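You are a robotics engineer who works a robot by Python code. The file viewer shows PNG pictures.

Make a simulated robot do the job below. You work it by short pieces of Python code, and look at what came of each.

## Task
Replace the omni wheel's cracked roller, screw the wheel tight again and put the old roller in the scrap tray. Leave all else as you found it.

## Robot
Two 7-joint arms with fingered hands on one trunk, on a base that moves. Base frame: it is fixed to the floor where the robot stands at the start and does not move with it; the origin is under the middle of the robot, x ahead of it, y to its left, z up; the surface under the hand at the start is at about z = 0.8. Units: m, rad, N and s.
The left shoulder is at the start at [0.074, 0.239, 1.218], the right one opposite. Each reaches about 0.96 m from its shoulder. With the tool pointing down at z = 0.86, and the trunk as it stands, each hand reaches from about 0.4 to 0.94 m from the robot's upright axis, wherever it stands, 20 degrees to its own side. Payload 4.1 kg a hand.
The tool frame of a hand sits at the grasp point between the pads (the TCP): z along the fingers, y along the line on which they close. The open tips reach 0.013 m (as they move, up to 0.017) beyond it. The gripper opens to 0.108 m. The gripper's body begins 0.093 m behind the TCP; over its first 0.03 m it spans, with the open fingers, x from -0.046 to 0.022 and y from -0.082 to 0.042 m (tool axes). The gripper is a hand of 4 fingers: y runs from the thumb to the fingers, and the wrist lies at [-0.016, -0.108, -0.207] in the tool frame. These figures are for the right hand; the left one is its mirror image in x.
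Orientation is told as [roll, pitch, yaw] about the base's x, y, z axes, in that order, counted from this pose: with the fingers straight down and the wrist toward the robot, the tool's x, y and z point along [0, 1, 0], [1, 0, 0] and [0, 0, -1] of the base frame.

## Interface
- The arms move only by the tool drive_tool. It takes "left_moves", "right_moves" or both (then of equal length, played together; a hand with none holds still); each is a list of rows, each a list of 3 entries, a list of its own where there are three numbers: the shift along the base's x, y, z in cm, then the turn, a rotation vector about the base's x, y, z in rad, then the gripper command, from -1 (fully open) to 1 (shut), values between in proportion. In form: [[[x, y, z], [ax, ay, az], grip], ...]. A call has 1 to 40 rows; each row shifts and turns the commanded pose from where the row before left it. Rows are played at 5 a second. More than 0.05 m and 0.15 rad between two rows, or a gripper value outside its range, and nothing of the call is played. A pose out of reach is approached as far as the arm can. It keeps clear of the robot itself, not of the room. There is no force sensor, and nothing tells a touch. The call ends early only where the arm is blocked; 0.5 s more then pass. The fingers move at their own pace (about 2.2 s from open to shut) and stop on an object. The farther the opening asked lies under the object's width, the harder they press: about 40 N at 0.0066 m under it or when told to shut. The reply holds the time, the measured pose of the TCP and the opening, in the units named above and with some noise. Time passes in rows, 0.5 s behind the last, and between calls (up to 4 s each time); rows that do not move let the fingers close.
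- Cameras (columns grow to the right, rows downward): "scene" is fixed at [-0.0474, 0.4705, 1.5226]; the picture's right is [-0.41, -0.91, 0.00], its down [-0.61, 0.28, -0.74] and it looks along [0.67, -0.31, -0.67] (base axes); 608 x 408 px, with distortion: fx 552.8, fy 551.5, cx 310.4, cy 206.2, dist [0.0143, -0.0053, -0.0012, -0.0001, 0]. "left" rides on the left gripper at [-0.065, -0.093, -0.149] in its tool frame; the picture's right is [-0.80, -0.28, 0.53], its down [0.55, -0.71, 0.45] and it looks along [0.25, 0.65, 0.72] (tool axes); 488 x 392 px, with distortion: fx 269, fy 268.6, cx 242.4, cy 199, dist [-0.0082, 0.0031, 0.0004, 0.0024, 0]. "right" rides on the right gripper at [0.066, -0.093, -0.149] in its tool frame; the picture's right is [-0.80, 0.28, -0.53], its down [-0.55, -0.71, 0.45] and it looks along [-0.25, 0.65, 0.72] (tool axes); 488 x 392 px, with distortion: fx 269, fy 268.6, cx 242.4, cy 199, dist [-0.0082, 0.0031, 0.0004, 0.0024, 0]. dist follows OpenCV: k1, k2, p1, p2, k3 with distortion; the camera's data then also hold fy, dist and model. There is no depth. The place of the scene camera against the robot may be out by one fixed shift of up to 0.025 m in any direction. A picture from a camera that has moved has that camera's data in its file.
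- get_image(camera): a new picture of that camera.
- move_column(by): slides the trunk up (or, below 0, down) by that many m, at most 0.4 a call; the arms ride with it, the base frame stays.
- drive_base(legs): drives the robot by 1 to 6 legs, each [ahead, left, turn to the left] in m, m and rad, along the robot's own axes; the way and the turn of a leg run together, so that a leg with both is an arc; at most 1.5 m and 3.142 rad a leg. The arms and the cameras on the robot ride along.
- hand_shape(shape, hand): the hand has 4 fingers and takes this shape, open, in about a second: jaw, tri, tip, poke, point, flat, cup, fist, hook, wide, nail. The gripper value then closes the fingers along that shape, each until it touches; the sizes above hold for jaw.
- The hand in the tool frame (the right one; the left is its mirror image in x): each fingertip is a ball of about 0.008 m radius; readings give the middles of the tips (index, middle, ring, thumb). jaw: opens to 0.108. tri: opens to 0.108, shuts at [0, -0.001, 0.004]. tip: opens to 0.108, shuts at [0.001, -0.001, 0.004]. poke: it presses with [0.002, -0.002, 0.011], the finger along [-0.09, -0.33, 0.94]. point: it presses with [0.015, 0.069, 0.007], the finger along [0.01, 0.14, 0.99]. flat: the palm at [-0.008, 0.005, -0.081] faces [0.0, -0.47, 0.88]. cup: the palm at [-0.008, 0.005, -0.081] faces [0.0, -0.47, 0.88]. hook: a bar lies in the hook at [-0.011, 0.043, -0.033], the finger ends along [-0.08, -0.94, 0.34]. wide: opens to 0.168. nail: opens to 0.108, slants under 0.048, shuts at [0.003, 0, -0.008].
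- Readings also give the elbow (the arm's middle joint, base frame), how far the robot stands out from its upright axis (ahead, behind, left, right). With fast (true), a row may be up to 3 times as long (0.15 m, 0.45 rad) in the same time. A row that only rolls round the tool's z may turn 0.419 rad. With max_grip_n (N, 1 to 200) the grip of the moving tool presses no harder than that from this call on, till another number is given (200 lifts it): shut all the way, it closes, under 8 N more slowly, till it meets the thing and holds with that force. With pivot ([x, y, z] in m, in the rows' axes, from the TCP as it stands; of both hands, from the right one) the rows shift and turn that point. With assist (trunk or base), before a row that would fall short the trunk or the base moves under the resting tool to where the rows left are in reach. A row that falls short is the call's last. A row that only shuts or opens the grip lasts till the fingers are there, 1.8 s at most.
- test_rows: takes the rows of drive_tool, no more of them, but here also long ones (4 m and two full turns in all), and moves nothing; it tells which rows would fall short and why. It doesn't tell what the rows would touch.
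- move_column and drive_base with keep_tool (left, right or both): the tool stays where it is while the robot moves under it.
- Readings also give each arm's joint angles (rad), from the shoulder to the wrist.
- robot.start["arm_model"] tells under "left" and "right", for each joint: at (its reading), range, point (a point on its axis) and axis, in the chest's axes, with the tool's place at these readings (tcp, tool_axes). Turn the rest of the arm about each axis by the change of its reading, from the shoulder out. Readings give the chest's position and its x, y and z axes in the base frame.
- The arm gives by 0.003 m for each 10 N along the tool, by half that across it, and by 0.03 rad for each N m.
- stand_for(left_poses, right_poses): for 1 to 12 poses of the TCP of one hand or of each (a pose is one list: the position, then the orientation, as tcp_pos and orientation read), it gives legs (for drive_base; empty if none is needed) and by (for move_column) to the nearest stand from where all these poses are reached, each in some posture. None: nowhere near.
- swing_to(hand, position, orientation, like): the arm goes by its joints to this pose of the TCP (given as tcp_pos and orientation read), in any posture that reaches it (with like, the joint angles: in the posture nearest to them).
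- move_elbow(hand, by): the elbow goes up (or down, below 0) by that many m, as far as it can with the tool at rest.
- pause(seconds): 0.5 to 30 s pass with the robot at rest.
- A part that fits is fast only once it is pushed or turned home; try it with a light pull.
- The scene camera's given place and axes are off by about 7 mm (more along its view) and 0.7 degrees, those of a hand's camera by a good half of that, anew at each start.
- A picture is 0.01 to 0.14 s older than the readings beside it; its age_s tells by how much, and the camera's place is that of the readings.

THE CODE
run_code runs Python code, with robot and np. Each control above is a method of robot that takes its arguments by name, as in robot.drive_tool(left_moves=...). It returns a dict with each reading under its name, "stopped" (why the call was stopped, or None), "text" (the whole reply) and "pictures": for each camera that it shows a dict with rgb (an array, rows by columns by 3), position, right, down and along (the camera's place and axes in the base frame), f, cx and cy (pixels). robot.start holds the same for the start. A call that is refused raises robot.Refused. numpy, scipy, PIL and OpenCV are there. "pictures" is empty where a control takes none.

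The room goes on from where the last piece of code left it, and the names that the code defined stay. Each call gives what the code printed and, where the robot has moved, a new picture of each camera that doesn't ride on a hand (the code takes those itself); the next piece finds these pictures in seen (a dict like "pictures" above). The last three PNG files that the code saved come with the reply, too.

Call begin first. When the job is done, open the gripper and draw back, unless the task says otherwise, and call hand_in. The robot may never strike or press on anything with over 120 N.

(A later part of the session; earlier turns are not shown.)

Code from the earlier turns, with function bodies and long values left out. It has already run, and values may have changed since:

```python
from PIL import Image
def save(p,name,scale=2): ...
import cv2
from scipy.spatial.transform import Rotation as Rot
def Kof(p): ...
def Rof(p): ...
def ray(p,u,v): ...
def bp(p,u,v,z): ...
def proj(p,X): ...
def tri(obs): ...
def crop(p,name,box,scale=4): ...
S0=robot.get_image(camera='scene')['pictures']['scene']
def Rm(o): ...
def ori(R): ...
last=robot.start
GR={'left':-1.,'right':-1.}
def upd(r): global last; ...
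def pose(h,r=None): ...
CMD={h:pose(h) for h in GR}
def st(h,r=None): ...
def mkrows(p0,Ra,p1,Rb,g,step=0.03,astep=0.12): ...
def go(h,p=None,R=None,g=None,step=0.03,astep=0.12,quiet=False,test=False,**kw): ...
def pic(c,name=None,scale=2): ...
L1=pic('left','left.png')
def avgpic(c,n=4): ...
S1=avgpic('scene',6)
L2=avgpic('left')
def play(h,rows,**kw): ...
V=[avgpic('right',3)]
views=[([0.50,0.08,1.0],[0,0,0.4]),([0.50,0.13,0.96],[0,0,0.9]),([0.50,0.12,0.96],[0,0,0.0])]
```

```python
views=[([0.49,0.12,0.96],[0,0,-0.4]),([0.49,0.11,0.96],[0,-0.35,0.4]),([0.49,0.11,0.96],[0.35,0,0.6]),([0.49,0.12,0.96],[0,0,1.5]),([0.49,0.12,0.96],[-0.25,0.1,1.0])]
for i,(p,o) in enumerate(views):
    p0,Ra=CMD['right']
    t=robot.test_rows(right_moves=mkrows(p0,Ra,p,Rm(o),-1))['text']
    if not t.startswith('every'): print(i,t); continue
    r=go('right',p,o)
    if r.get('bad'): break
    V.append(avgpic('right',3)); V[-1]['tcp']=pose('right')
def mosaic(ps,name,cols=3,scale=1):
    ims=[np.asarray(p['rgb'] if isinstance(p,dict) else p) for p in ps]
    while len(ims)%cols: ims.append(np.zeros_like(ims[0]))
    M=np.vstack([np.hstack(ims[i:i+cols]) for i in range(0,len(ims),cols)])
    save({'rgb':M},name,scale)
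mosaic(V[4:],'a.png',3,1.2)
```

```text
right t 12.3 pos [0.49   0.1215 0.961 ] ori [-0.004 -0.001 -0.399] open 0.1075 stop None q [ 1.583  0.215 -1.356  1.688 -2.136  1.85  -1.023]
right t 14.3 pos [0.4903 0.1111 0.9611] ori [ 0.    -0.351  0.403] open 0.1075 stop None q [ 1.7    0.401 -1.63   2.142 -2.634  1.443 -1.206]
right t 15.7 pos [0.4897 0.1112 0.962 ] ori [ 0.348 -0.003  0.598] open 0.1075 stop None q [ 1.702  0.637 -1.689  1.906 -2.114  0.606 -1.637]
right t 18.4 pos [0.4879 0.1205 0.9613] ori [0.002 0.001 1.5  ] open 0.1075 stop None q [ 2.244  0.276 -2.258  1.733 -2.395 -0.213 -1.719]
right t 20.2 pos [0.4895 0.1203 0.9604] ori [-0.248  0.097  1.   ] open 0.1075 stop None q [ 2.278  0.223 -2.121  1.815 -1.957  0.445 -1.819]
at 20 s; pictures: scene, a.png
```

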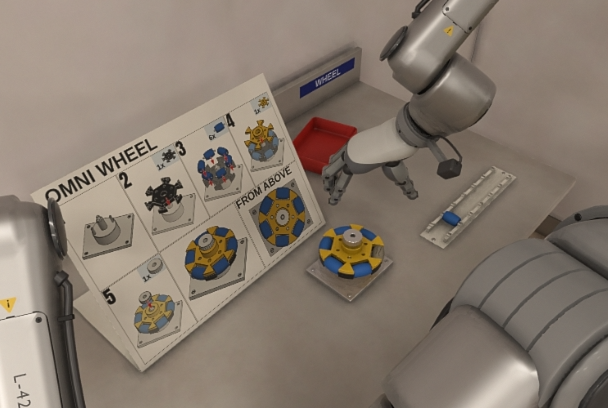

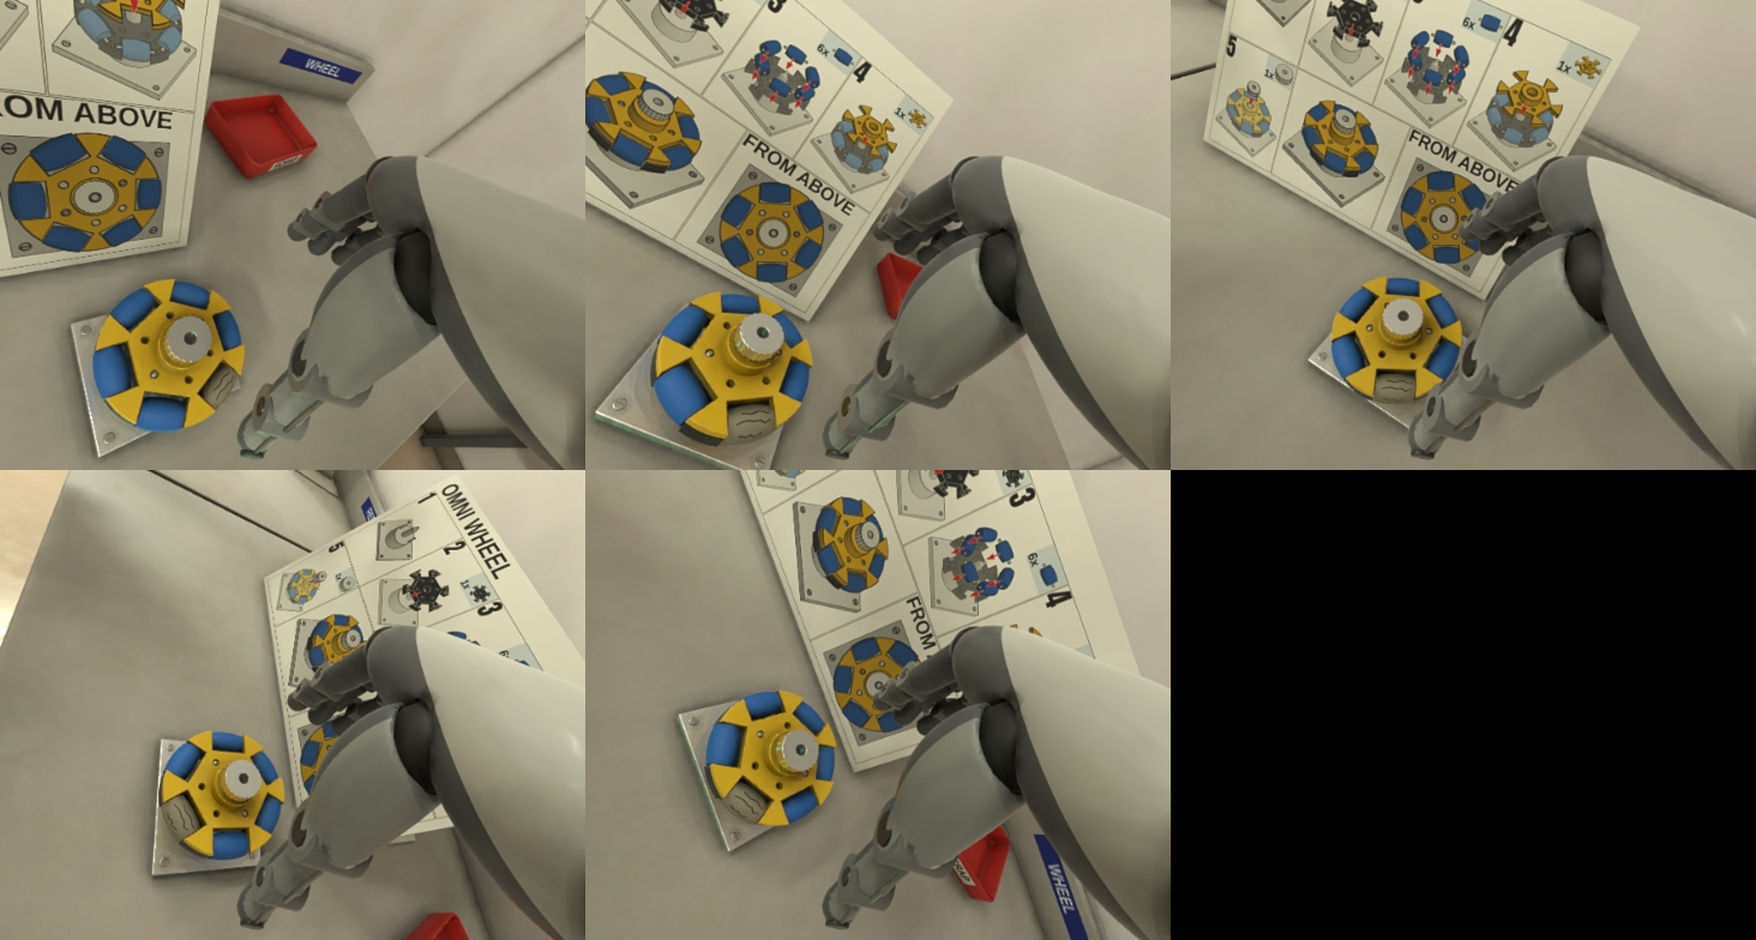

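```python
from scipy.optimize import least_squares
sift=cv2.SIFT_create(3000,contrastThreshold=0.02)
hm=np.full((392,488),255,np.uint8)
cv2.fillPoly(hm,[np.array([[232,190],[260,152],[315,124],[360,124],[488,170],[488,392],[440,392],[362,290],[315,345],[265,365],[225,392],[190,385],[190,345],[235,280],[262,225],[235,205]])],0)
def feats(p,mask=hm):
    g=cv2.cvtColor(np.asarray(p['rgb']),cv2.COLOR_RGB2GRAY); g=cv2.resize(g,None,fx=2,fy=2,interpolation=cv2.INTER_CUBIC)
    k,d=sift.detectAndCompute(g,None if mask is None else cv2.resize(mask,None,fx=2,fy=2,interpolation=cv2.INTER_NEAREST))
    return (np.array([q.pt for q in k])-0.25+0.5)/2-0.5,d
F=[feats(p) for p in V]
def norm(p,uv): 
    x=cv2.undistortPoints(np.asarray(uv,float).reshape(-1,1,2),Kof(p),np.array(p['dist'],float))[:,0]
    return np.c_[x,np.ones(len(x))]
def orth(R):
    U,s,Vt=np.linalg.svd(R); return U@Vt
bf=cv2.BFMatcher()
pairs=[]
for i in range(len(V)):
    for j in range(i+1,len(V)):
        m=bf.knnMatch(F[i][1],F[j][1],k=2); m=[a for a,b in m if a.distance<0.65*b.distance]
        if len(m)<5: continue
        a=norm(V[i],F[i][0][[q.queryIdx for q in m]]); b=norm(V[j],F[j][0][[q.trainIdx for q in m]])
        pairs.append((i,j,a,b))
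def camc(p,x):
    R=orth(Rof(p)); return np.array(p['position'])+R@x[:3], R@Rot.from_rotvec(x[3:6]).as_matrix()
def epi(ci,cj,a,b):
    da=a@ci[1].T; db=b@cj[1].T; t=cj[0]-ci[0]
    n1=np.cross(t,da); n2=np.cross(t,db)
    e=np.sum(n1*db,1)
    l1=n1@cj[1]; l2=n2@ci[1]
    return 269*e/np.sqrt(l1[:,0]**2+l1[:,1]**2+l2[:,0]**2+l2[:,1]**2)
def res(x):
    C=[camc(p,x) for p in V]
    return np.concatenate([epi(C[i],C[j],a,b) for i,j,a,b in pairs])
r0=res(np.zeros(6)); print(len(r0),np.median(abs(r0)))
s=least_squares(lambda x:np.r_[res(x),x[:3]/0.004*.3,x[3:]/0.007*.3],np.zeros(6),loss='cauchy',f_scale=0.5,x_scale=0.005)
print(s.x,np.median(abs(res(s.x))))
J=s.jac; print(np.sqrt(np.diag(np.linalg.inv(J.T@J)))*0.4)
XC={'right':s.x.copy()}
C=[camc(p,s.x) for p in V]
for i,j,a,b in pairs: e=epi(C[i],C[j],a,b); print(i,j,len(e),round(np.median(e),2),end=' | ')
```

```text
7418 1.4930309465584575
[ 0.0029 -0.0099 -0.0079 -0.0047  0.0107 -0.0066] 0.6158883088605747
[0.0001 0.0001 0.0002 0.0005 0.0003 0.0002]
0 1 88 -0.1 | 0 2 33 0.15 | 0 3 101 0.39 | 0 4 101 0.13 | 0 5 47 0.03 | 0 6 46 -0.81 | 0 7 22 0.5 | 0 8 50 -1.27 | 1 2 346 -0.03 | 1 3 339 0.48 | 1 4 192 0.25 | 1 5 536 -0.79 | 1 6 476 0.5 | 1 7 94 -0.57 | 1 8 303 -0.95 | 2 3 151 -0.44 | 2 4 82 -25.47 | 2 5 333 -0.33 | 2 6 541 0.24 | 2 7 142 0.16 | 2 8 492 -0.17 | 3 4 325 -0.2 | 3 5 246 -0.71 | 3 6 210 0.94 | 3 7 43 -0.66 | 3 8 136 -0.24 | 4 5 115 -0.81 | 4 6 73 0.41 | 4 7 32 -1.35 | 4 8 68 -0.39 | 5 6 422 0.1 | 5 7 97 0.81 | 5 8 415 -0.1 | 6 7 233 0.32 | 6 8 407 0.16 | 7 8 81 0.26 |
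at 20 s; pictures: none, as the robot has not moved
```

```python
def cor(p,x):
    q=dict(p); o,R=camc(p,x); q['position']=o; q['right'],q['down'],q['along']=R.T; return q
def res2(y):
    C=[camc(p,y[:6]+y[6+6*k:12+6*k]) for k,p in enumerate(V)]
    return np.concatenate([epi(C[i],C[j],a,b) for i,j,a,b in pairs2])
C=[camc(p,XC['right']) for p in V]
pairs2=[]
for i,j,a,b in pairs:
    e=epi(C[i],C[j],a,b); k=abs(e)<4; pairs2.append((i,j,a[k],b[k]))
sig=np.r_[[.005]*3,[.007]*3,np.tile([.0004]*3+[.0015]*3,len(V))]
s2=least_squares(lambda y:np.r_[np.arcsinh(res2(y)/0.4)*0.5,y/sig],np.r_[XC['right'],np.zeros(6*len(V))],x_scale=0.005)
print(s2.x.reshape(-1,6),np.median(abs(res2(s2.x))))
J=s2.jac; print(np.sqrt(np.diag(np.linalg.inv(J.T@J)))[:6])
def overlay(p,name,box,scale,circles=(),lines=()):
    im=Image.fromarray(np.asarray(p['rgb']).astype(np.uint8)).crop(box)
    im=np.array(im.resize((int(im.width*scale),int(im.height*scale)),Image.BICUBIC))
    f=lambda uv:(((np.asarray(uv)+0.5)-box[:2])*scale-0.5)
    for uv,r,c in circles:
        q=f(uv)*16; cv2.circle(im,(int(q[0]),int(q[1])),int(max(r*scale,2)*16),c,1,cv2.LINE_AA,4)
    for uv,c in lines:
        cv2.polylines(im,[(f(uv)*16).astype(np.int32)],False,c,1,cv2.LINE_AA,4)
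    if name: Image.fromarray(im).save(name)
    return im
p=V[4]; tp,tR=p['tcp']; tips=np.array(last['right_fingertips'])@tR.T+tp
cs=[]
for x,c in [(np.zeros(6),(255,0,0)),(XC['right'],(0,255,0)),(s2.x[:6],(0,128,255))]:
    q=cor(p,x)
    for t in tips: cs.append((proj(q,t)[0],269*.008/((t-q['position'])@q['along']),c))
overlay(p,'a.png',(180,160,320,392),5,cs)
```

```text
[[ 0.0018 -0.0029  0.0003  0.0069  0.0062 -0.0054]
 [-0.0001 -0.0001 -0.      0.0001 -0.001   0.0004]
 [ 0.0001  0.0004 -0.0008 -0.     -0.0013 -0.0009]
 [ 0.      0.      0.0006 -0.0005 -0.0019 -0.0004]
 [ 0.0006 -0.0003 -0.0012  0.0013 -0.0004  0.0014]
 [-0.     -0.0005  0.      0.0031  0.0004  0.0002]
 [ 0.0002  0.0001  0.0002 -0.0028  0.0017  0.0014]
 [-0.      0.0001  0.0014 -0.0029  0.005  -0.0042]
 [-0.0006  0.0001  0.0002  0.0012  0.0003  0.0007]
 [-0.0001  0.0001 -0.0004  0.0009 -0.0026  0.0012]] 0.11282588642155453
[0.0005 0.0006 0.0011 0.0016 0.0015 0.0018]
at 20 s; pictures: a.png
```

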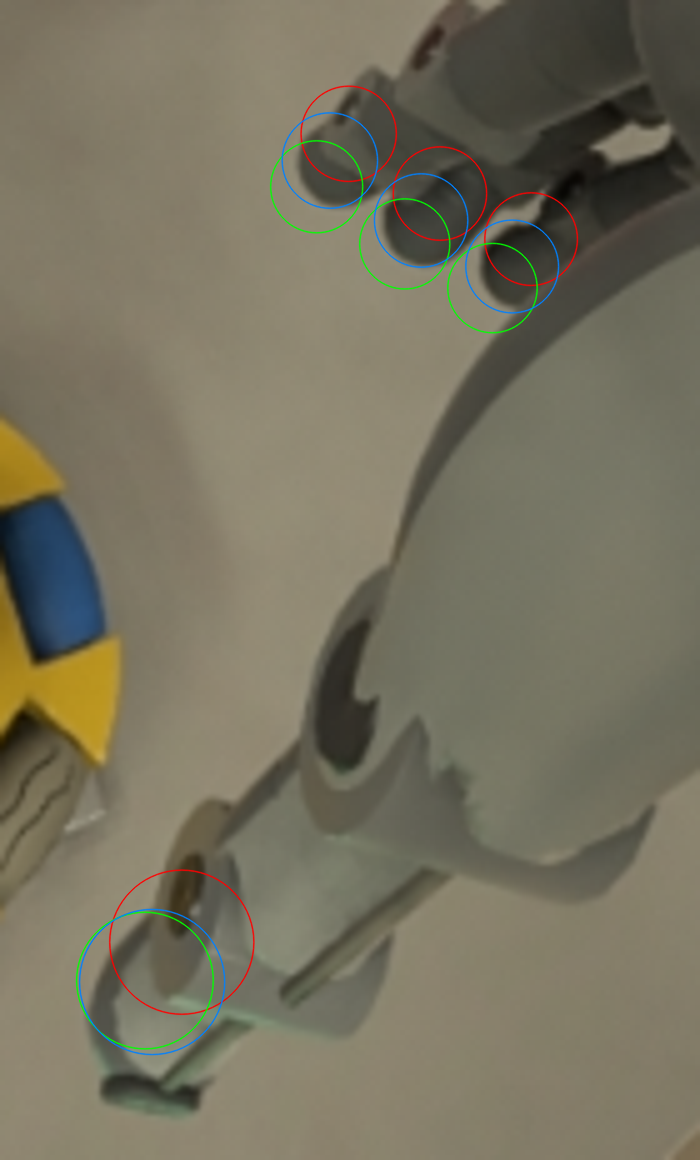

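```python
XC['right']=s2.x[:6].copy()
VC=[cor(p,s2.x[:6]+s2.x[6+6*k:12+6*k]) for k,p in enumerate(V)]
def P2(u,v): return ((u+.5)/2-.5,(v+.5)/2-.5)
def T(*obs): 
    X,e=tri([(VC[k],*P2(u,v)) for k,u,v in obs]); return X,np.abs(e).max()
print('nut',T((1,253,494),(2,356,531),(3,317,553)))
print('pin',T((1,187,511),(2,288,523),(3,245,594)))
print('h',T((1,212,554),(2,290,577),(3,292,627)))
print('h',T((1,264,553),(2,338,602),(3,343,599)))
print('h',T((1,217,471),(2,331,497),(3,254,536)))
print('screw',T((1,87,555),(2,181,529),(3,142,677)))
print('screw',T((0,32,504),(1,265,642),(2,291,706)))
print('boardcorner',T((0,164,310),(1,372,449),(2,479,547),(3,377,433)))
print('boardtop',T((1,647,73),(2,917,259)))
print('roller',T((0,325,636),(3,610,719)))
print('rack hole',T((0,220,615),(1,402,772),(3,525,723)))
print('tray',T((0,360,189),(3,487,251)))
```

```text
nut (array([0.4899, 0.1496, 0.8819]), np.float64(0.2))
pin (array([0.4693, 0.1642, 0.8548]), np.float64(0.1))
h (array([0.4664, 0.1394, 0.8548]), np.float64(0.3))
h (array([0.4865, 0.1243, 0.8546]), np.float64(0.3))
h (array([0.4922, 0.1744, 0.8551]), np.float64(0.3))
screw (array([0.4316, 0.1799, 0.8092]), np.float64(0.7))
screw (array([0.4727, 0.0861, 0.8083]), np.float64(0.2))
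boardcorner (array([0.6051, 0.1417, 0.8081]), np.float64(0.4))
boardtop (array([0.7428, 0.2068, 1.0666]), np.float64(0.1))
roller (array([ 0.5113, -0.0768,  0.8173]), np.float64(0.2))
rack hole (array([ 0.4891, -0.0237,  0.8038]), np.float64(0.3))
tray (array([0.8063, 0.1395, 0.8364]), np.float64(0.3))
at 20 s; pictures: none, as the robot has not moved
```

```python
W=np.array([0.4897,0.1494])
def circ(c,z,r,n=72):
    a=np.linspace(0,2*np.pi,n+1); return np.c_[c[0]+r*np.cos(a),c[1]+r*np.sin(a),np.full(n+1,z)]
def show(ps,name,cen,half,scale,curves,cols=3):
    ims=[]
    for p in ps:
        u,v=proj(p,cen)[0].round().astype(int)
        ims.append(overlay(p,None,(u-half,v-half,u+half,v+half),scale,lines=[(proj(p,X),c) for X,c in curves]))
    mosaic(ims,name,cols,1)
cur=[(circ(W,.8819,.015),(255,0,0)),(circ(W,.8699,.015),(0,255,0)),(circ(W,.8699,.017),(0,0,255)),(circ(W,.8548,.017),(255,0,255))]
show([VC[k] for k in (1,4,5,8)],'a.png',[*W,.868],40,7,cur,2)
show([VC[k] for k in (1,4,5,8)],'b.png',[*W,.868],40,7,[],2)
```

```text
at 20 s; pictures: a.png, b.png
```

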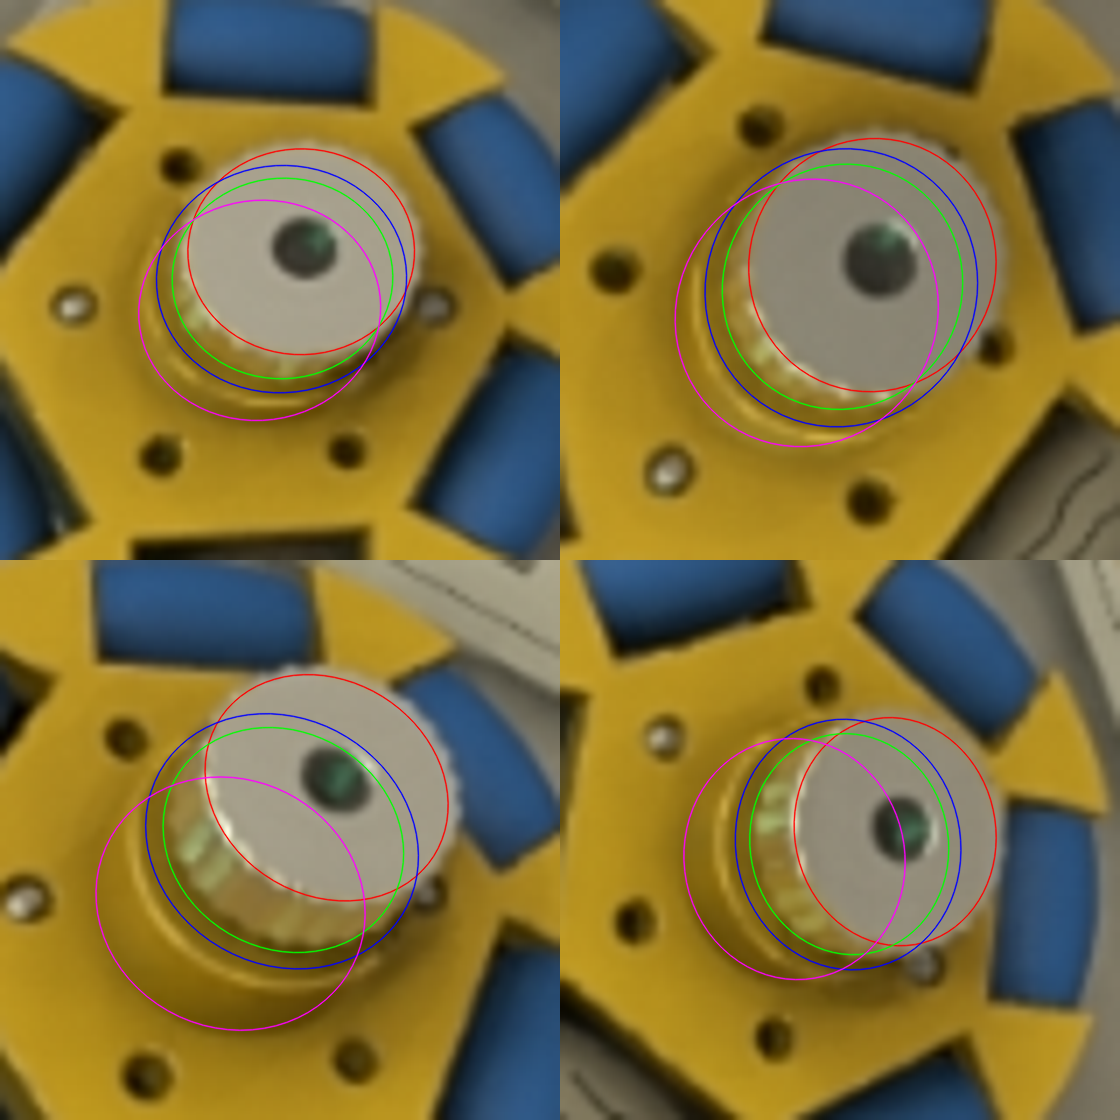

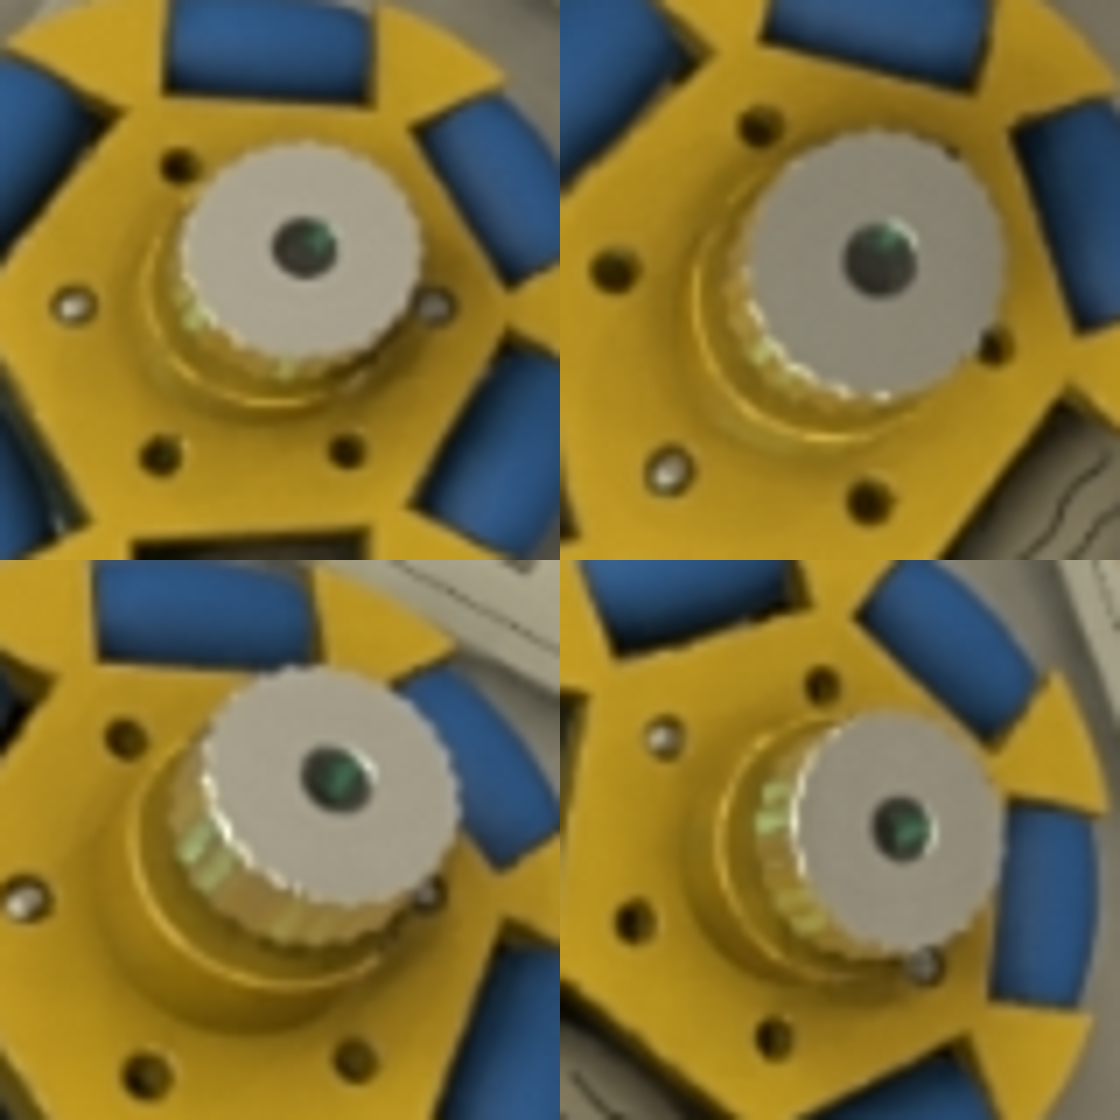

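```python
go('right',[0.49,0.12,0.96],[0,0,0.6])
TIPS={}
def shape(h,s):
    r=upd(robot.hand_shape(shape=s,hand=h)); GR[h]=-1.; return r
def grip(h,g,n=1,**kw):
    return play(h,[[[0,0,0],[0,0,0],float(g)]]*n,**kw)
shape('right','tri')
ims=[]
for g in [-1,-0.2,0.1,0.3,0.45,0.6,1]:
    r=grip('right',g,2); print(g,r['time'],r['right_opening'],r['right_fingertips'])
    if g in (0.1,0.45,1): ims.append(pic('right'))
mosaic(ims,'a.png',3,1.3)
print(r['text'])
```

```text
right t 21.7 pos [0.4892 0.1208 0.9626] ori [ 0.001 -0.002  0.602] open 0.1075 stop None q [ 2.122  0.347 -1.977  1.881 -2.096  0.663 -1.372]
-1 23.1 0.1057 [[0.0097, 0.062, 0.0043], [-0.0103, 0.0617, 0.0036], [-0.0252, -0.0065, -0.0603], [-0.0068, -0.0603, 0.0019]]
-0.2 24.7 0.0643 [[0.0089, 0.0401, 0.0038], [-0.009, 0.0396, 0.0034], [-0.0276, -0.0067, -0.0599], [-0.0049, -0.04, 0.003]]
0.1 26.0 0.0484 [[0.0088, 0.0322, 0.004], [-0.0092, 0.0323, 0.0052], [-0.0265, -0.0068, -0.0597], [-0.0027, -0.0317, 0.0028]]
0.3 27.0 0.0378 [[0.0093, 0.0276, 0.0041], [-0.0089, 0.0265, 0.0045], [-0.0276, -0.0067, -0.0589], [-0.0022, -0.0277, 0.0025]]
0.45 28.0 0.0284 [[0.0101, 0.0229, 0.0035], [-0.0101, 0.0213, 0.004], [-0.0269, -0.0072, -0.0605], [-0.0011, -0.0236, 0.0026]]
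0.6 29.0 0.0233 [[0.0088, 0.0173, 0.0037], [-0.0103, 0.0178, 0.0038], [-0.0269, -0.0072, -0.0605], [-0.0006, -0.0189, 0.0024]]
1 30.7 0.0 [[0.0111, 0.006, 0.0049], [-0.0108, -0.0114, -0.0064], [-0.0269, -0.0071, -0.0631], [0.0029, 0.0038, -0.0013]]
time: 30.7
left_tcp_pos: [0.4185, 0.6195, 1.0226]
left_orientation: [-0.001, 0.003, 0.0]
left_opening: 0.1075
left_shape: jaw
left_fingertips: [[-0.0086, 0.061, 0.0042], [0.0099, 0.0616, 0.0037], [0.0281, 0.0622, 0.0004], [0.007, -0.0615, 0.0025]]
left_joint angles: [-0.182, 0.986, 0.712, 2.128, 1.176, -1.613, 0.096]
left_elbow: [0.0374, 0.5703, 1.0292]
right_tcp_pos: [0.4891, 0.1208, 0.9626]
right_orientation: [-0.003, -0.002, 0.602]
right_opening: 0.0
right_shape: tri
right_fingertips: [[0.0111, 0.006, 0.0049], [-0.0108, -0.0114, -0.0064], [-0.0269, -0.0071, -0.0631], [0.0029, 0.0038, -0.0013]]
right_joint angles: [2.122, 0.346, -1.979, 1.881, -2.096, 0.661, -1.374]
right_elbow: [0.4227, -0.1605, 1.4294]
right joints allow a turn about the tool's z of: [6.283, -2.094]
trunk travel left (down, up): [-0.729, 0.211]
robot x, y, heading: [0.001, -0.0022, 0.003]
stands out: [0.548, 0.289, 0.674, 0.303]
chest position: [0.0036, 0.0031, 1.2194]
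chest axes: [[1.0, 0.0, -0.0029], [0.0, 1.0, -0.0026], [0.0029, 0.0026, 1.0]]
at 31 s; pictures: scene, a.png
```

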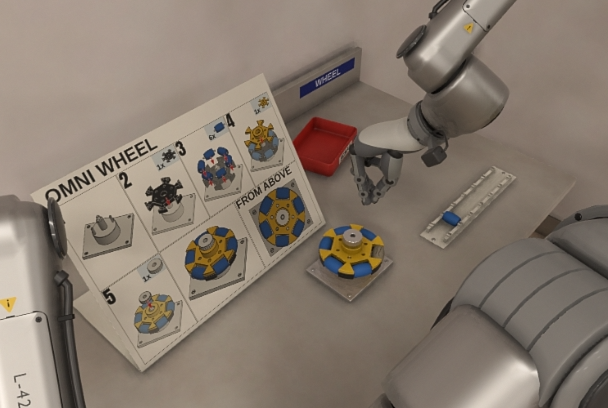

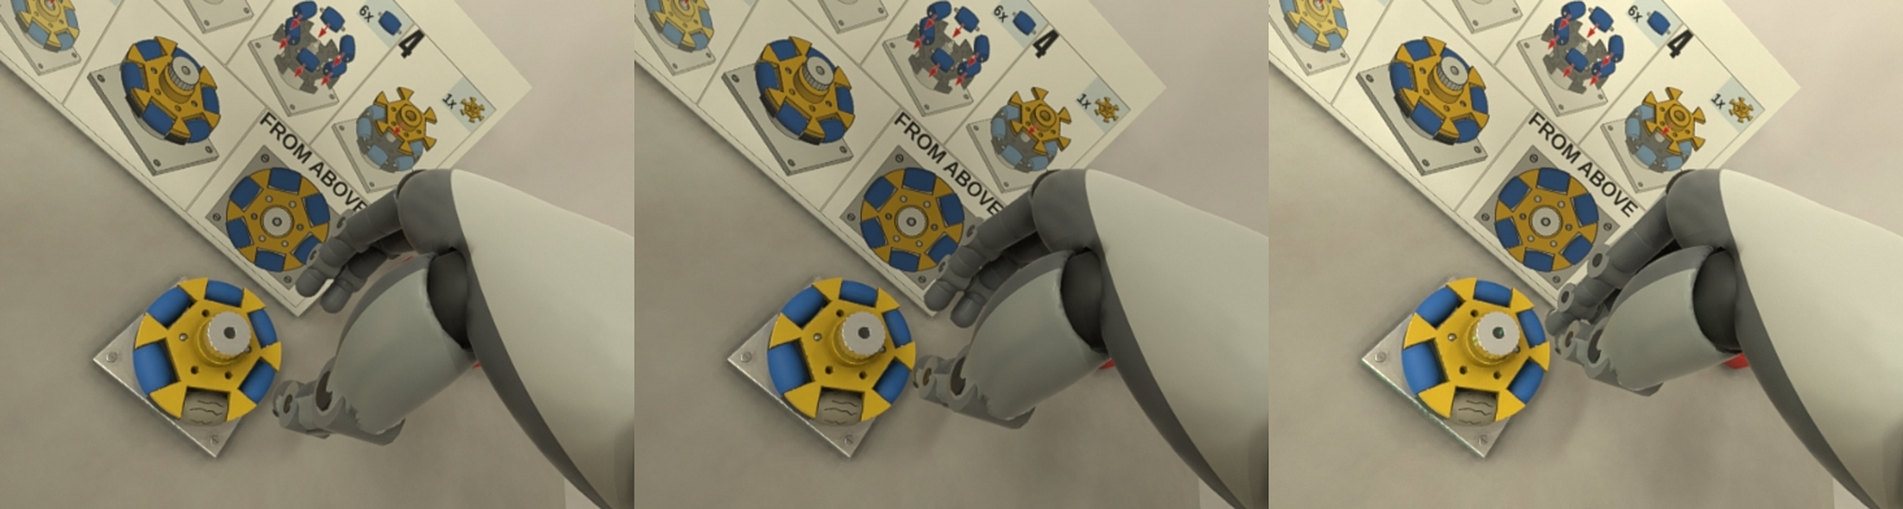

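```python
grip('right',0.0,2)
def meas(h,n=3):
    P=[];Q=[]
    for i in range(n):
        r=upd(robot.pause(seconds=0.5)); p,R=pose(h); P.append(p); Q.append(R)
    return np.mean(P,0),orth(np.mean(Q,0))
def fine(h,p,R,it=2,tol=0.0004,quiet=False):
    p=np.array(p,float); R=Rm(R) if np.ndim(R)==1 else R
    for k in range(it+1):
        pm,Rq=meas(h,2); dp=p-pm; dr=Rot.from_matrix(R@Rq.T).as_rotvec()
        if k==it or (np.linalg.norm(dp)<tol and np.linalg.norm(dr)<0.004): break
        if np.linalg.norm(dp)>0.02 or np.linalg.norm(dr)>0.1: print('too far'); break
        play(h,[[list(dp*100),list(dr),GR[h]]])
    CMD[h]=(p,R)
    if not quiet: print('fine err',-dp*1000,-dr)
go('right',[*W,0.915],[0,0,-0.3]); fine('right',[*W,0.915],[0,0,-0.3])
r=robot.get_image(camera='right'); print(r.keys())
print(robot.test_rows(right_moves=[[[0,0,-3.5],[0,0,0],0]]+[[[0,0,0],[0,0,0.1],0]]*25)['text'])
print(robot.test_rows(right_moves=[[[0,0,-3.5],[0,0,0],0]]+[[[0,0,0],[0,0,-0.1],0]]*10)['text'])
def cp(c='right',n=3): return cor(avgpic(c,n),XC[c])
p=cp(); cur=[(circ(W,.8819,.016),(255,0,0)),(circ(W,.8548,.025),(255,0,255))]
show([p],'a.png',[*W,.88],100,4,cur,1)
```

```text
right t 34.1 pos [0.4876 0.1501 0.9178] ori [-0.006 -0.004 -0.302] open 0.0525 stop None q [ 2.049  0.042 -1.925  1.571 -1.733  1.196 -0.841]
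fine err [-0.4   2.05  0.1 ] [ 0.001  -0.0003 -0.003 ]
dict_keys(['stopped', 'text', 'taken', 'pictures'])
every row is in reach
right fingertips at the last pose, as now bent (base frame): [[0.463, 0.174, 0.876], [0.477, 0.185, 0.876], [0.516, 0.16, 0.94], [0.514, 0.124, 0.877]]
every row is in reach
right fingertips at the last pose, as now bent (base frame): [[0.509, 0.12, 0.876], [0.491, 0.115, 0.876], [0.464, 0.151, 0.94], [0.478, 0.185, 0.877]]
at 38 s; pictures: scene, a.png
```

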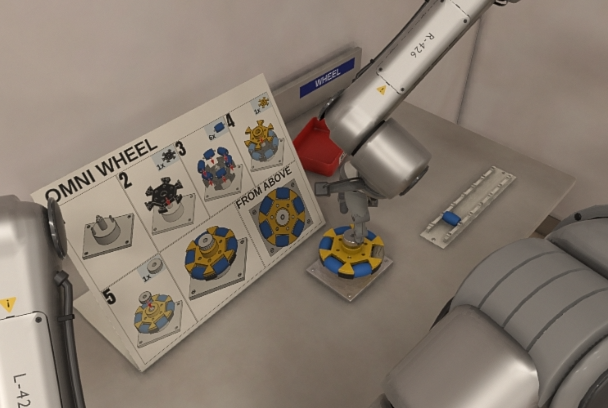

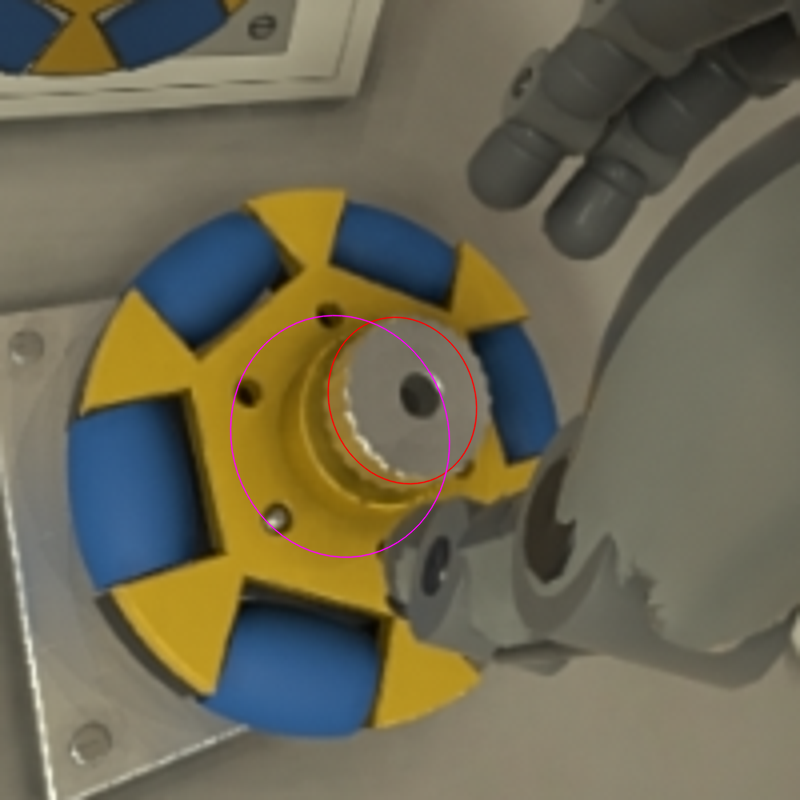

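```python
def nutpx(p,guess,rad=9):
    g=np.asarray(p['rgb'],float).mean(2); u,v=np.round(guess).astype(int)
    sub=cv2.GaussianBlur(g,(0,0),2)[v-rad:v+rad+1,u-rad:u+rad+1]; j,i=np.unravel_index(sub.argmin(),sub.shape)
    u,v=u-rad+i,v-rad+j
    sub=g[v-9:v+10,u-9:u+10]; bg=np.median(np.r_[sub[0],sub[-1],sub[:,0],sub[:,-1]])
    w=np.clip((bg-sub)/(bg-sub.min())*2-0.3,0,1); yy,xx=np.mgrid[-9:10,-9:10]; w*=(xx**2+yy**2<75)
    return np.array([u+(w*xx).sum()/w.sum(),v+(w*yy).sum()/w.sum()])
for i in range(6):
    r=upd(robot.pause(seconds=0.5)); p=cor(pic('right'),XC['right']); uv=nutpx(p,proj(p,[*W,.8819])[0])
    print(r['time'],r['right_tcp_pos'],r['right_orientation'],np.round(uv,2),bp(p,*uv,.8819),r['chest position'],r['robot x, y, heading'])
print(r['text'])
for k,p in enumerate(V[1:]):
    p=cor(p,XC['right']); uv=nutpx(p,proj(p,[*W,.8819])[0]); print(k+1,bp(p,*uv,.8819))
```

```text
38.9 [0.4889, 0.151, 0.9146] [0.001, 0.0, -0.303] [216.24 271.69] [0.4905 0.1465 0.8819] [0.0042, 0.0043, 1.2201] [0.001, -0.0022, 0.003]
39.4 [0.4889, 0.151, 0.9146] [0.001, 0.0, -0.303] [216.25 271.7 ] [0.4905 0.1465 0.8819] [0.0042, 0.0043, 1.2201] [0.001, -0.0022, 0.003]
39.9 [0.4889, 0.151, 0.9146] [0.001, 0.0, -0.303] [216.25 271.69] [0.4905 0.1465 0.8819] [0.0042, 0.0043, 1.2201] [0.001, -0.0022, 0.003]
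40.4 [0.4889, 0.151, 0.9146] [0.001, 0.0, -0.303] [216.24 271.66] [0.4905 0.1465 0.8819] [0.0042, 0.0043, 1.2201] [0.001, -0.0022, 0.003]
40.9 [0.4889, 0.151, 0.9146] [0.001, 0.0, -0.303] [216.23 271.67] [0.4905 0.1465 0.8819] [0.0042, 0.0043, 1.2201] [0.001, -0.0022, 0.003]
41.4 [0.4889, 0.151, 0.9146] [0.001, 0.0, -0.303] [216.24 271.66] [0.4905 0.1465 0.8819] [0.0042, 0.0043, 1.2201] [0.001, -0.0022, 0.003]
time: 41.4
left_tcp_pos: [0.4185, 0.6195, 1.0226]
left_orientation: [-0.001, 0.003, 0.0]
left_opening: 0.1075
left_shape: jaw
left_fingertips: [[-0.0086, 0.061, 0.0042], [0.0099, 0.0616, 0.0037], [0.0281, 0.0622, 0.0004], [0.007, -0.0615, 0.0025]]
left_joint angles: [-0.182, 0.986, 0.712, 2.129, 1.176, -1.613, 0.096]
left_elbow: [0.0386, 0.572, 1.029]
right_tcp_pos: [0.4889, 0.151, 0.9146]
right_orientation: [0.001, 0.0, -0.303]
right_opening: 0.0525
right_shape: tri
right_fingertips: [[0.0092, 0.0354, 0.0044], [-0.009, 0.0353, 0.0045], [-0.0261, -0.0072, -0.0598], [-0.0031, -0.0358, 0.0028]]
right_joint angles: [2.042, 0.044, -1.927, 1.564, -1.738, 1.189, -0.843]
right_elbow: [0.4178, -0.0638, 1.3612]
trunk travel left (down, up): [-0.729, 0.211]
robot x, y, heading: [0.001, -0.0022, 0.003]
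stands out: [0.559, 0.289, 0.674, 0.314]
chest position: [0.0042, 0.0043, 1.2201]
chest axes: [[1.0, 0.0, -0.0028], [0.0, 1.0, -0.0031], [0.0028, 0.0031, 1.0]]
1 [0.4906 0.1498 0.8819]
2 [0.49   0.1495 0.8819]
3 [0.4893 0.1492 0.8819]
4 [0.4882 0.1491 0.8819]
5 [0.4903 0.1502 0.8819]
6 [0.4888 0.1512 0.8819]
7 [0.4902 0.1497 0.8819]
8 [0.4907 0.1495 0.8819]
at 41 s; pictures: scene
```

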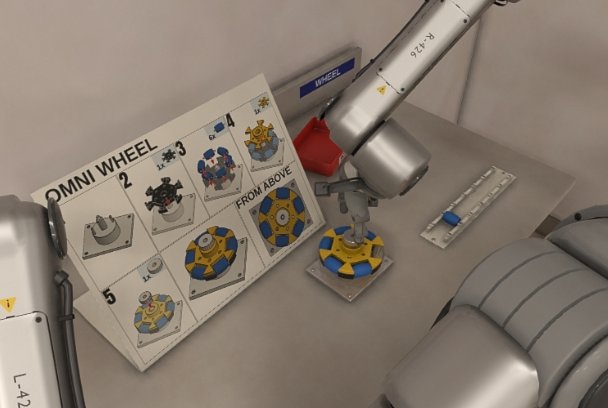

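```python
def nutrel():
    p=cor(pic('right'),XC['right']); uv=nutpx(p,proj(p,[*W,.8819])[0]); return p,bp(p,*uv,.8819)
for d in [(0,0,0),(0,0,0),(0,-.3,0),(0,.3,0),(0,-1,0),(0,1,0),(1,0,0),(-1,0,0),(0,0,2),(0,0,2),(0,0,-4)]:
    r=play('right',[[list(d),[0,0,0],0.0]]); p,n=nutrel()
    tp=np.array(r['right_tcp_pos'])
    print(d,'cmd',CMD['right'][0],'read',tp,np.array(r['right_orientation']),'nut',n[:2],'true?',tp[:2]+W-n[:2],r['chest position'])
```

```text
(0, 0, 0) cmd [0.4897 0.1494 0.915 ] read [0.489  0.151  0.9146] [ 0.001  0.    -0.303] nut [0.4905 0.1465] true? [0.4882 0.1539] [0.0041, 0.0043, 1.2201]
(0, 0, 0) cmd [0.4897 0.1494 0.915 ] read [0.4889 0.151  0.9146] [ 0.001  0.    -0.303] nut [0.4905 0.1465] true? [0.4881 0.1539] [0.0042, 0.0043, 1.2201]
(0, -0.3, 0) cmd [0.4897 0.1464 0.915 ] read [0.4906 0.1493 0.9152] [ 0.001  0.    -0.303] nut [0.4899 0.1478] true? [0.4904 0.1509] [0.0041, 0.0042, 1.2201]
(0, 0.3, 0) cmd [0.4897 0.1494 0.915 ] read [0.4899 0.1508 0.9151] [ 0.001  0.    -0.303] nut [0.4903 0.1484] true? [0.4893 0.1518] [0.0041, 0.0044, 1.2201]
(0, -1, 0) cmd [0.4897 0.1394 0.915 ] read [0.4931 0.1414 0.9157] [ 0.001  0.    -0.302] nut [0.4899 0.1488] true? [0.4929 0.142 ] [0.004, 0.0033, 1.2213]
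(0, 1, 0) cmd [0.4897 0.1494 0.915 ] read [0.4919 0.1518 0.9164] [ 0.001  0.    -0.303] nut [0.4911 0.1478] true? [0.4905 0.1534] [0.0039, 0.0038, 1.2213]
(1, 0, 0) cmd [0.4997 0.1494 0.915 ] read [0.5012 0.1516 0.9136] [ 0.001  0.002 -0.303] nut [0.4893 0.1489] true? [0.5016 0.1521] [0.004, 0.0037, 1.2213]
(-1, 0, 0) cmd [0.4897 0.1494 0.915 ] read [0.4904 0.1515 0.9159] [ 0.001  0.    -0.302] nut [0.4899 0.1487] true? [0.4902 0.1522] [0.0043, 0.0028, 1.2214]
(0, 0, 2) cmd [0.4897 0.1494 0.935 ] read [0.4916 0.1495 0.9348] [ 0.001  0.    -0.303] nut [0.4907 0.149 ] true? [0.4906 0.1499] [0.0043, 0.0024, 1.2214]
(0, 0, 2) cmd [0.4897 0.1494 0.955 ] read [0.4898 0.1522 0.9548] [ 0.001  0.    -0.302] nut [0.4896 0.15  ] true? [0.4899 0.1516] [0.0043, 0.0024, 1.2214]
(0, 0, -4) cmd [0.4897 0.1494 0.915 ] read [0.4922 0.1508 0.9136] [ 0.001  0.002 -0.303] nut [0.4906 0.1476] true? [0.4913 0.1526] [0.0046, 0.0026, 1.2214]
at 48 s; pictures: scene
```

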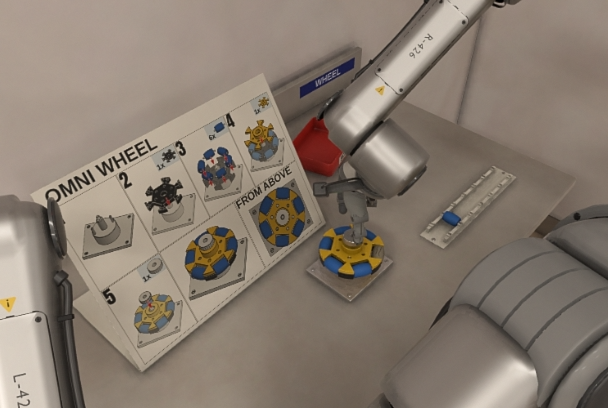

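```python
def build_map(VC,F):
    par={}
    def find(a):
        while par.setdefault(a,a)!=a: par[a]=par[par[a]]; a=par[a]
        return a
    for i in range(len(VC)):
        for j in range(i+1,len(VC)):
            m=bf.knnMatch(F[i][1],F[j][1],k=2); m=[a for a,b in m if a.distance<0.7*b.distance]
            if len(m)<5: continue
            a=norm(VC[i],F[i][0][[q.queryIdx for q in m]]); b=norm(VC[j],F[j][0][[q.trainIdx for q in m]])
            e=epi((VC[i]['position'],Rof(VC[i])),(VC[j]['position'],Rof(VC[j])),a,b)
            for q,ee in zip(m,e):
                if abs(ee)<0.6: par[find((i,q.queryIdx))]=find((j,q.trainIdx))
    tr={}
    for a in list(par): tr.setdefault(find(a),[]).append(a)
    X=[];D=[];I=[];TR=[]
    for t in tr.values():
        if len(t)<3 or len({k for k,_ in t})<len(t): continue
        obs=[(VC[k],*F[k][0][n]) for k,n in t]
        ds=np.array([ray(*o) for o in obs])
        if (ds@ds.T).min()>np.cos(0.15): continue
        x,e=tri(obs)
        if np.abs(e).max()>0.7: continue
        if np.linalg.norm(x[:2]-W)<0.07 and x[2]>0.825: continue
        if np.linalg.norm(x-[.511,-.077,.817])<0.03: continue
        for k,n in t: D.append(F[k][1][n]); I.append(len(X))
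        X.append(x);TR.append(t)
    return np.array(X),np.array(D),np.array(I),TR
MX,MD,MI,MT=build_map(VC,F); print(MX.shape,MD.shape)
# plane check
c=MX.mean(0); k=np.ones(len(MX),bool)
for it in range(5):
    c=MX[k].mean(0); n=np.linalg.svd(MX[k]-c)[2][2]; d=(MX-c)@n; k=abs(d)<0.003
print(c,n,k.sum(),d[k].std()); BOARD=(c,n)
Tc={}
def toolcam(h):
    # nominal camera in tool frame
    return Tc[h]
ps=[(p['tcp'],p) for p in V[1:]]
Tc['right']=(np.mean([t[1].T@(p['position']-t[0]) for t,p in ps],0),orth(np.mean([t[1].T@Rof(p) for t,p in ps],0)))
print(Tc['right'])
def truecam(h):
    t,R=Tc[h]; x=XC[h]; return t+R@x[:3],R@Rot.from_rotvec(x[3:]).as_matrix()
def locate(h='right',p=None,mask=hm,verbose=True):
    p=p or cor(avgpic(h,2),XC[h])
    uv,d=feats(p,mask)
    pr=proj(p,MX)
    m=bf.knnMatch(d,MD,k=3); U=[];X=[];seen_=set()
    for ms in m:
        for a in ms:
            if a.distance<230 and np.linalg.norm(pr[MI[a.trainIdx]]-uv[a.queryIdx])<7:
                key=(MI[a.trainIdx])
                if key not in seen_: seen_.add(key); U.append(uv[a.queryIdx]); X.append(MX[key])
                break
    U=np.array(U);X=np.array(X)
    sg=np.array([.002]*3+[.003]*3)
    if len(U)>=8:
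        f=lambda x:(proj(cor(p,x),X)-U).ravel()
        s=least_squares(lambda x:np.r_[f(x),0.3*x/sg],np.zeros(6),loss='soft_l1',f_scale=0.5,x_scale=0.002)
        k=np.abs(f(s.x).reshape(-1,2)).max(1)<0.9; U=U[k];X=X[k]
        s=least_squares(lambda x:np.r_[f(x),0.3*x/sg],s.x,loss='soft_l1',f_scale=0.3,x_scale=0.002)
        q=cor(p,s.x); rms=f(s.x).std()
    else: q=dict(p); rms=-1
    t,R=truecam(h); Rt=orth(Rof(q))@R.T; pt=q['position']-Rt@t
    q['tcp']=(pt,Rt); q['n']=len(U)
    if verbose: print('loc n',len(U),'rms %.2f'%rms,'tcp',pt,'ori',ori(Rt),'read',pose(h)[0],ori(pose(h)[1]))
    return q
for d in [(0,0,0),(0,0,2),(0,0,-2)]:
    play('right',[[list(d),[0,0,0],0.0]]); q=locate(); print('nut',bp(q,*nutpx(q,proj(q,[*W,.8819])[0]),.8819))
for yaw in [0.2,0.7,1.2,1.7]:
    go('right',R=[0,0,yaw],quiet=True); q=locate(); print('nut',bp(q,*nutpx(q,proj(q,[*W,.8819])[0]),.8819))
```

```text
(782, 3) (3033, 128)
[0.6192 0.2889 0.9376] [ 0.7826  0.3692 -0.5012] 724 0.0010210382883374728
(array([ 0.0651, -0.0941, -0.1494]), array([[-0.798 , -0.5486, -0.2494],
       [ 0.2827, -0.7062,  0.6491],
       [-0.5322,  0.4475,  0.7187]]))
loc n 160 rms 0.32 tcp [0.4922 0.1511 0.9136] ori [ 0.0016 -0.0012 -0.3026] read [0.4915 0.1528 0.9143] [ 0.001 -0.    -0.303]
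nut [0.4899 0.1488 0.8819]
loc n 187 rms 0.28 tcp [0.4917 0.1511 0.9348] ori [ 0.0028 -0.0028 -0.3029] read [0.4922 0.1516 0.9351] [ 0.002  0.    -0.303]
nut [0.4899 0.1489 0.8819]
loc n 157 rms 0.30 tcp [0.4911 0.1513 0.9158] ori [ 0.0003 -0.0001 -0.3027] read [0.491  0.1512 0.9149] [-0.001  0.002 -0.303]
nut [0.49   0.1488 0.8819]
loc n 272 rms 0.29 tcp [0.4914 0.1501 0.9143] ori [-0.0029 -0.      0.1838] read [0.489  0.1513 0.9143] [-0.001  0.001  0.198]
nut [0.49   0.149  0.8819]
loc n 373 rms 0.24 tcp [0.4914 0.1512 0.914 ] ori [0.0022 0.0025 0.6983] read [0.4918 0.1505 0.9147] [0.001 0.001 0.699]
nut [0.49   0.1493 0.8819]
loc n 232 rms 0.24 tcp [0.491  0.1521 0.9147] ori [-0.0035  0.0023  1.1913] read [0.492  0.1528 0.9136] [-0.006  0.     1.2  ]
nut [0.4898 0.1498 0.8819]
loc n 21 rms 0.23 tcp [0.4898 0.1521 0.9149] ori [0.002  0.0043 1.6946] read [0.4898 0.151  0.9145] [0.    0.003 1.7  ]
nut [0.4893 0.1501 0.8819]
at 55 s; pictures: scene
```

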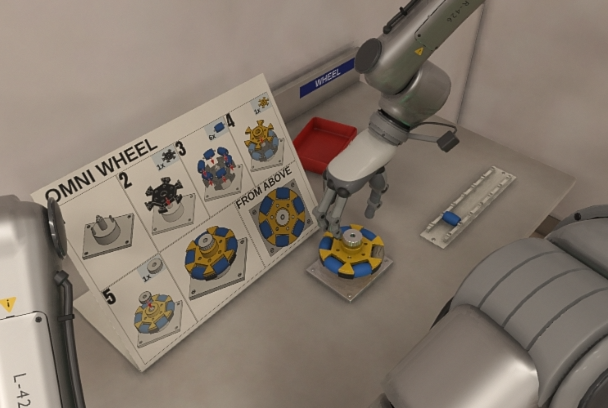

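```python
W=np.array([0.4896,0.1494])
def servo(h,p,R,it=3,tol=0.0005,atol=0.005,verbose=True):
    p=np.array(p,float); R=Rm(R) if np.ndim(R)==1 else R
    for k in range(it+1):
        upd(robot.pause(seconds=0.5))
        q=locate(h,verbose=False); pm,Rq=q['tcp']; dp=p-pm; dr=Rot.from_matrix(R@Rq.T).as_rotvec()
        if k==it or (np.linalg.norm(dp)<tol and np.linalg.norm(dr)<atol): break
        if np.linalg.norm(dp)>0.012 or np.linalg.norm(dr)>0.08: print('too far'); break
        gain=0.8
        play(h,[[list(dp*100*gain),list(dr*gain*(np.linalg.norm(dr)>atol*0.7)),GR[h]]])
    CMD[h]=(p,R)
    if verbose: print('servo n',q['n'],'it',k,'err mm',-dp*1000,'rad',-dr)
    return q
go('right',[*W,0.915],[0,0,-0.3]); q=servo('right',[*W,0.915],[0,0,-0.3])
go('right',[*W,0.8805],step=0.012); q=servo('right',[*W,0.8805],[0,0,-0.3])
cur=[(circ(W,.8819,.016),(255,0,0))]
show([q],'a.png',[*W,.88],100,4,cur,1)
s=pic('scene'); crop(s,'b.png',(300,170,410,290),7)
```

```text
right t 58.8 pos [0.4894 0.1509 0.9137] ori [ 0.001  0.001 -0.303] open 0.0525 stop None q [ 2.014  0.051 -1.902  1.562 -1.763  1.22  -0.85 ]
servo n 155 it 1 err mm [0.0988 0.1136 0.032 ] rad [-0.0014  0.0006  0.0004]
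right t 61.4 pos [0.4896 0.1487 0.8815] ori [-0.002  0.002 -0.3  ] open 0.0525 stop None q [ 1.963  0.01  -1.939  1.534 -1.805  1.203 -0.822]
servo n 91 it 3 err mm [-0.2185  0.4479 -0.0486] rad [-0.0006 -0.      0.0011]
at 65 s; pictures: scene, a.png, b.png
```

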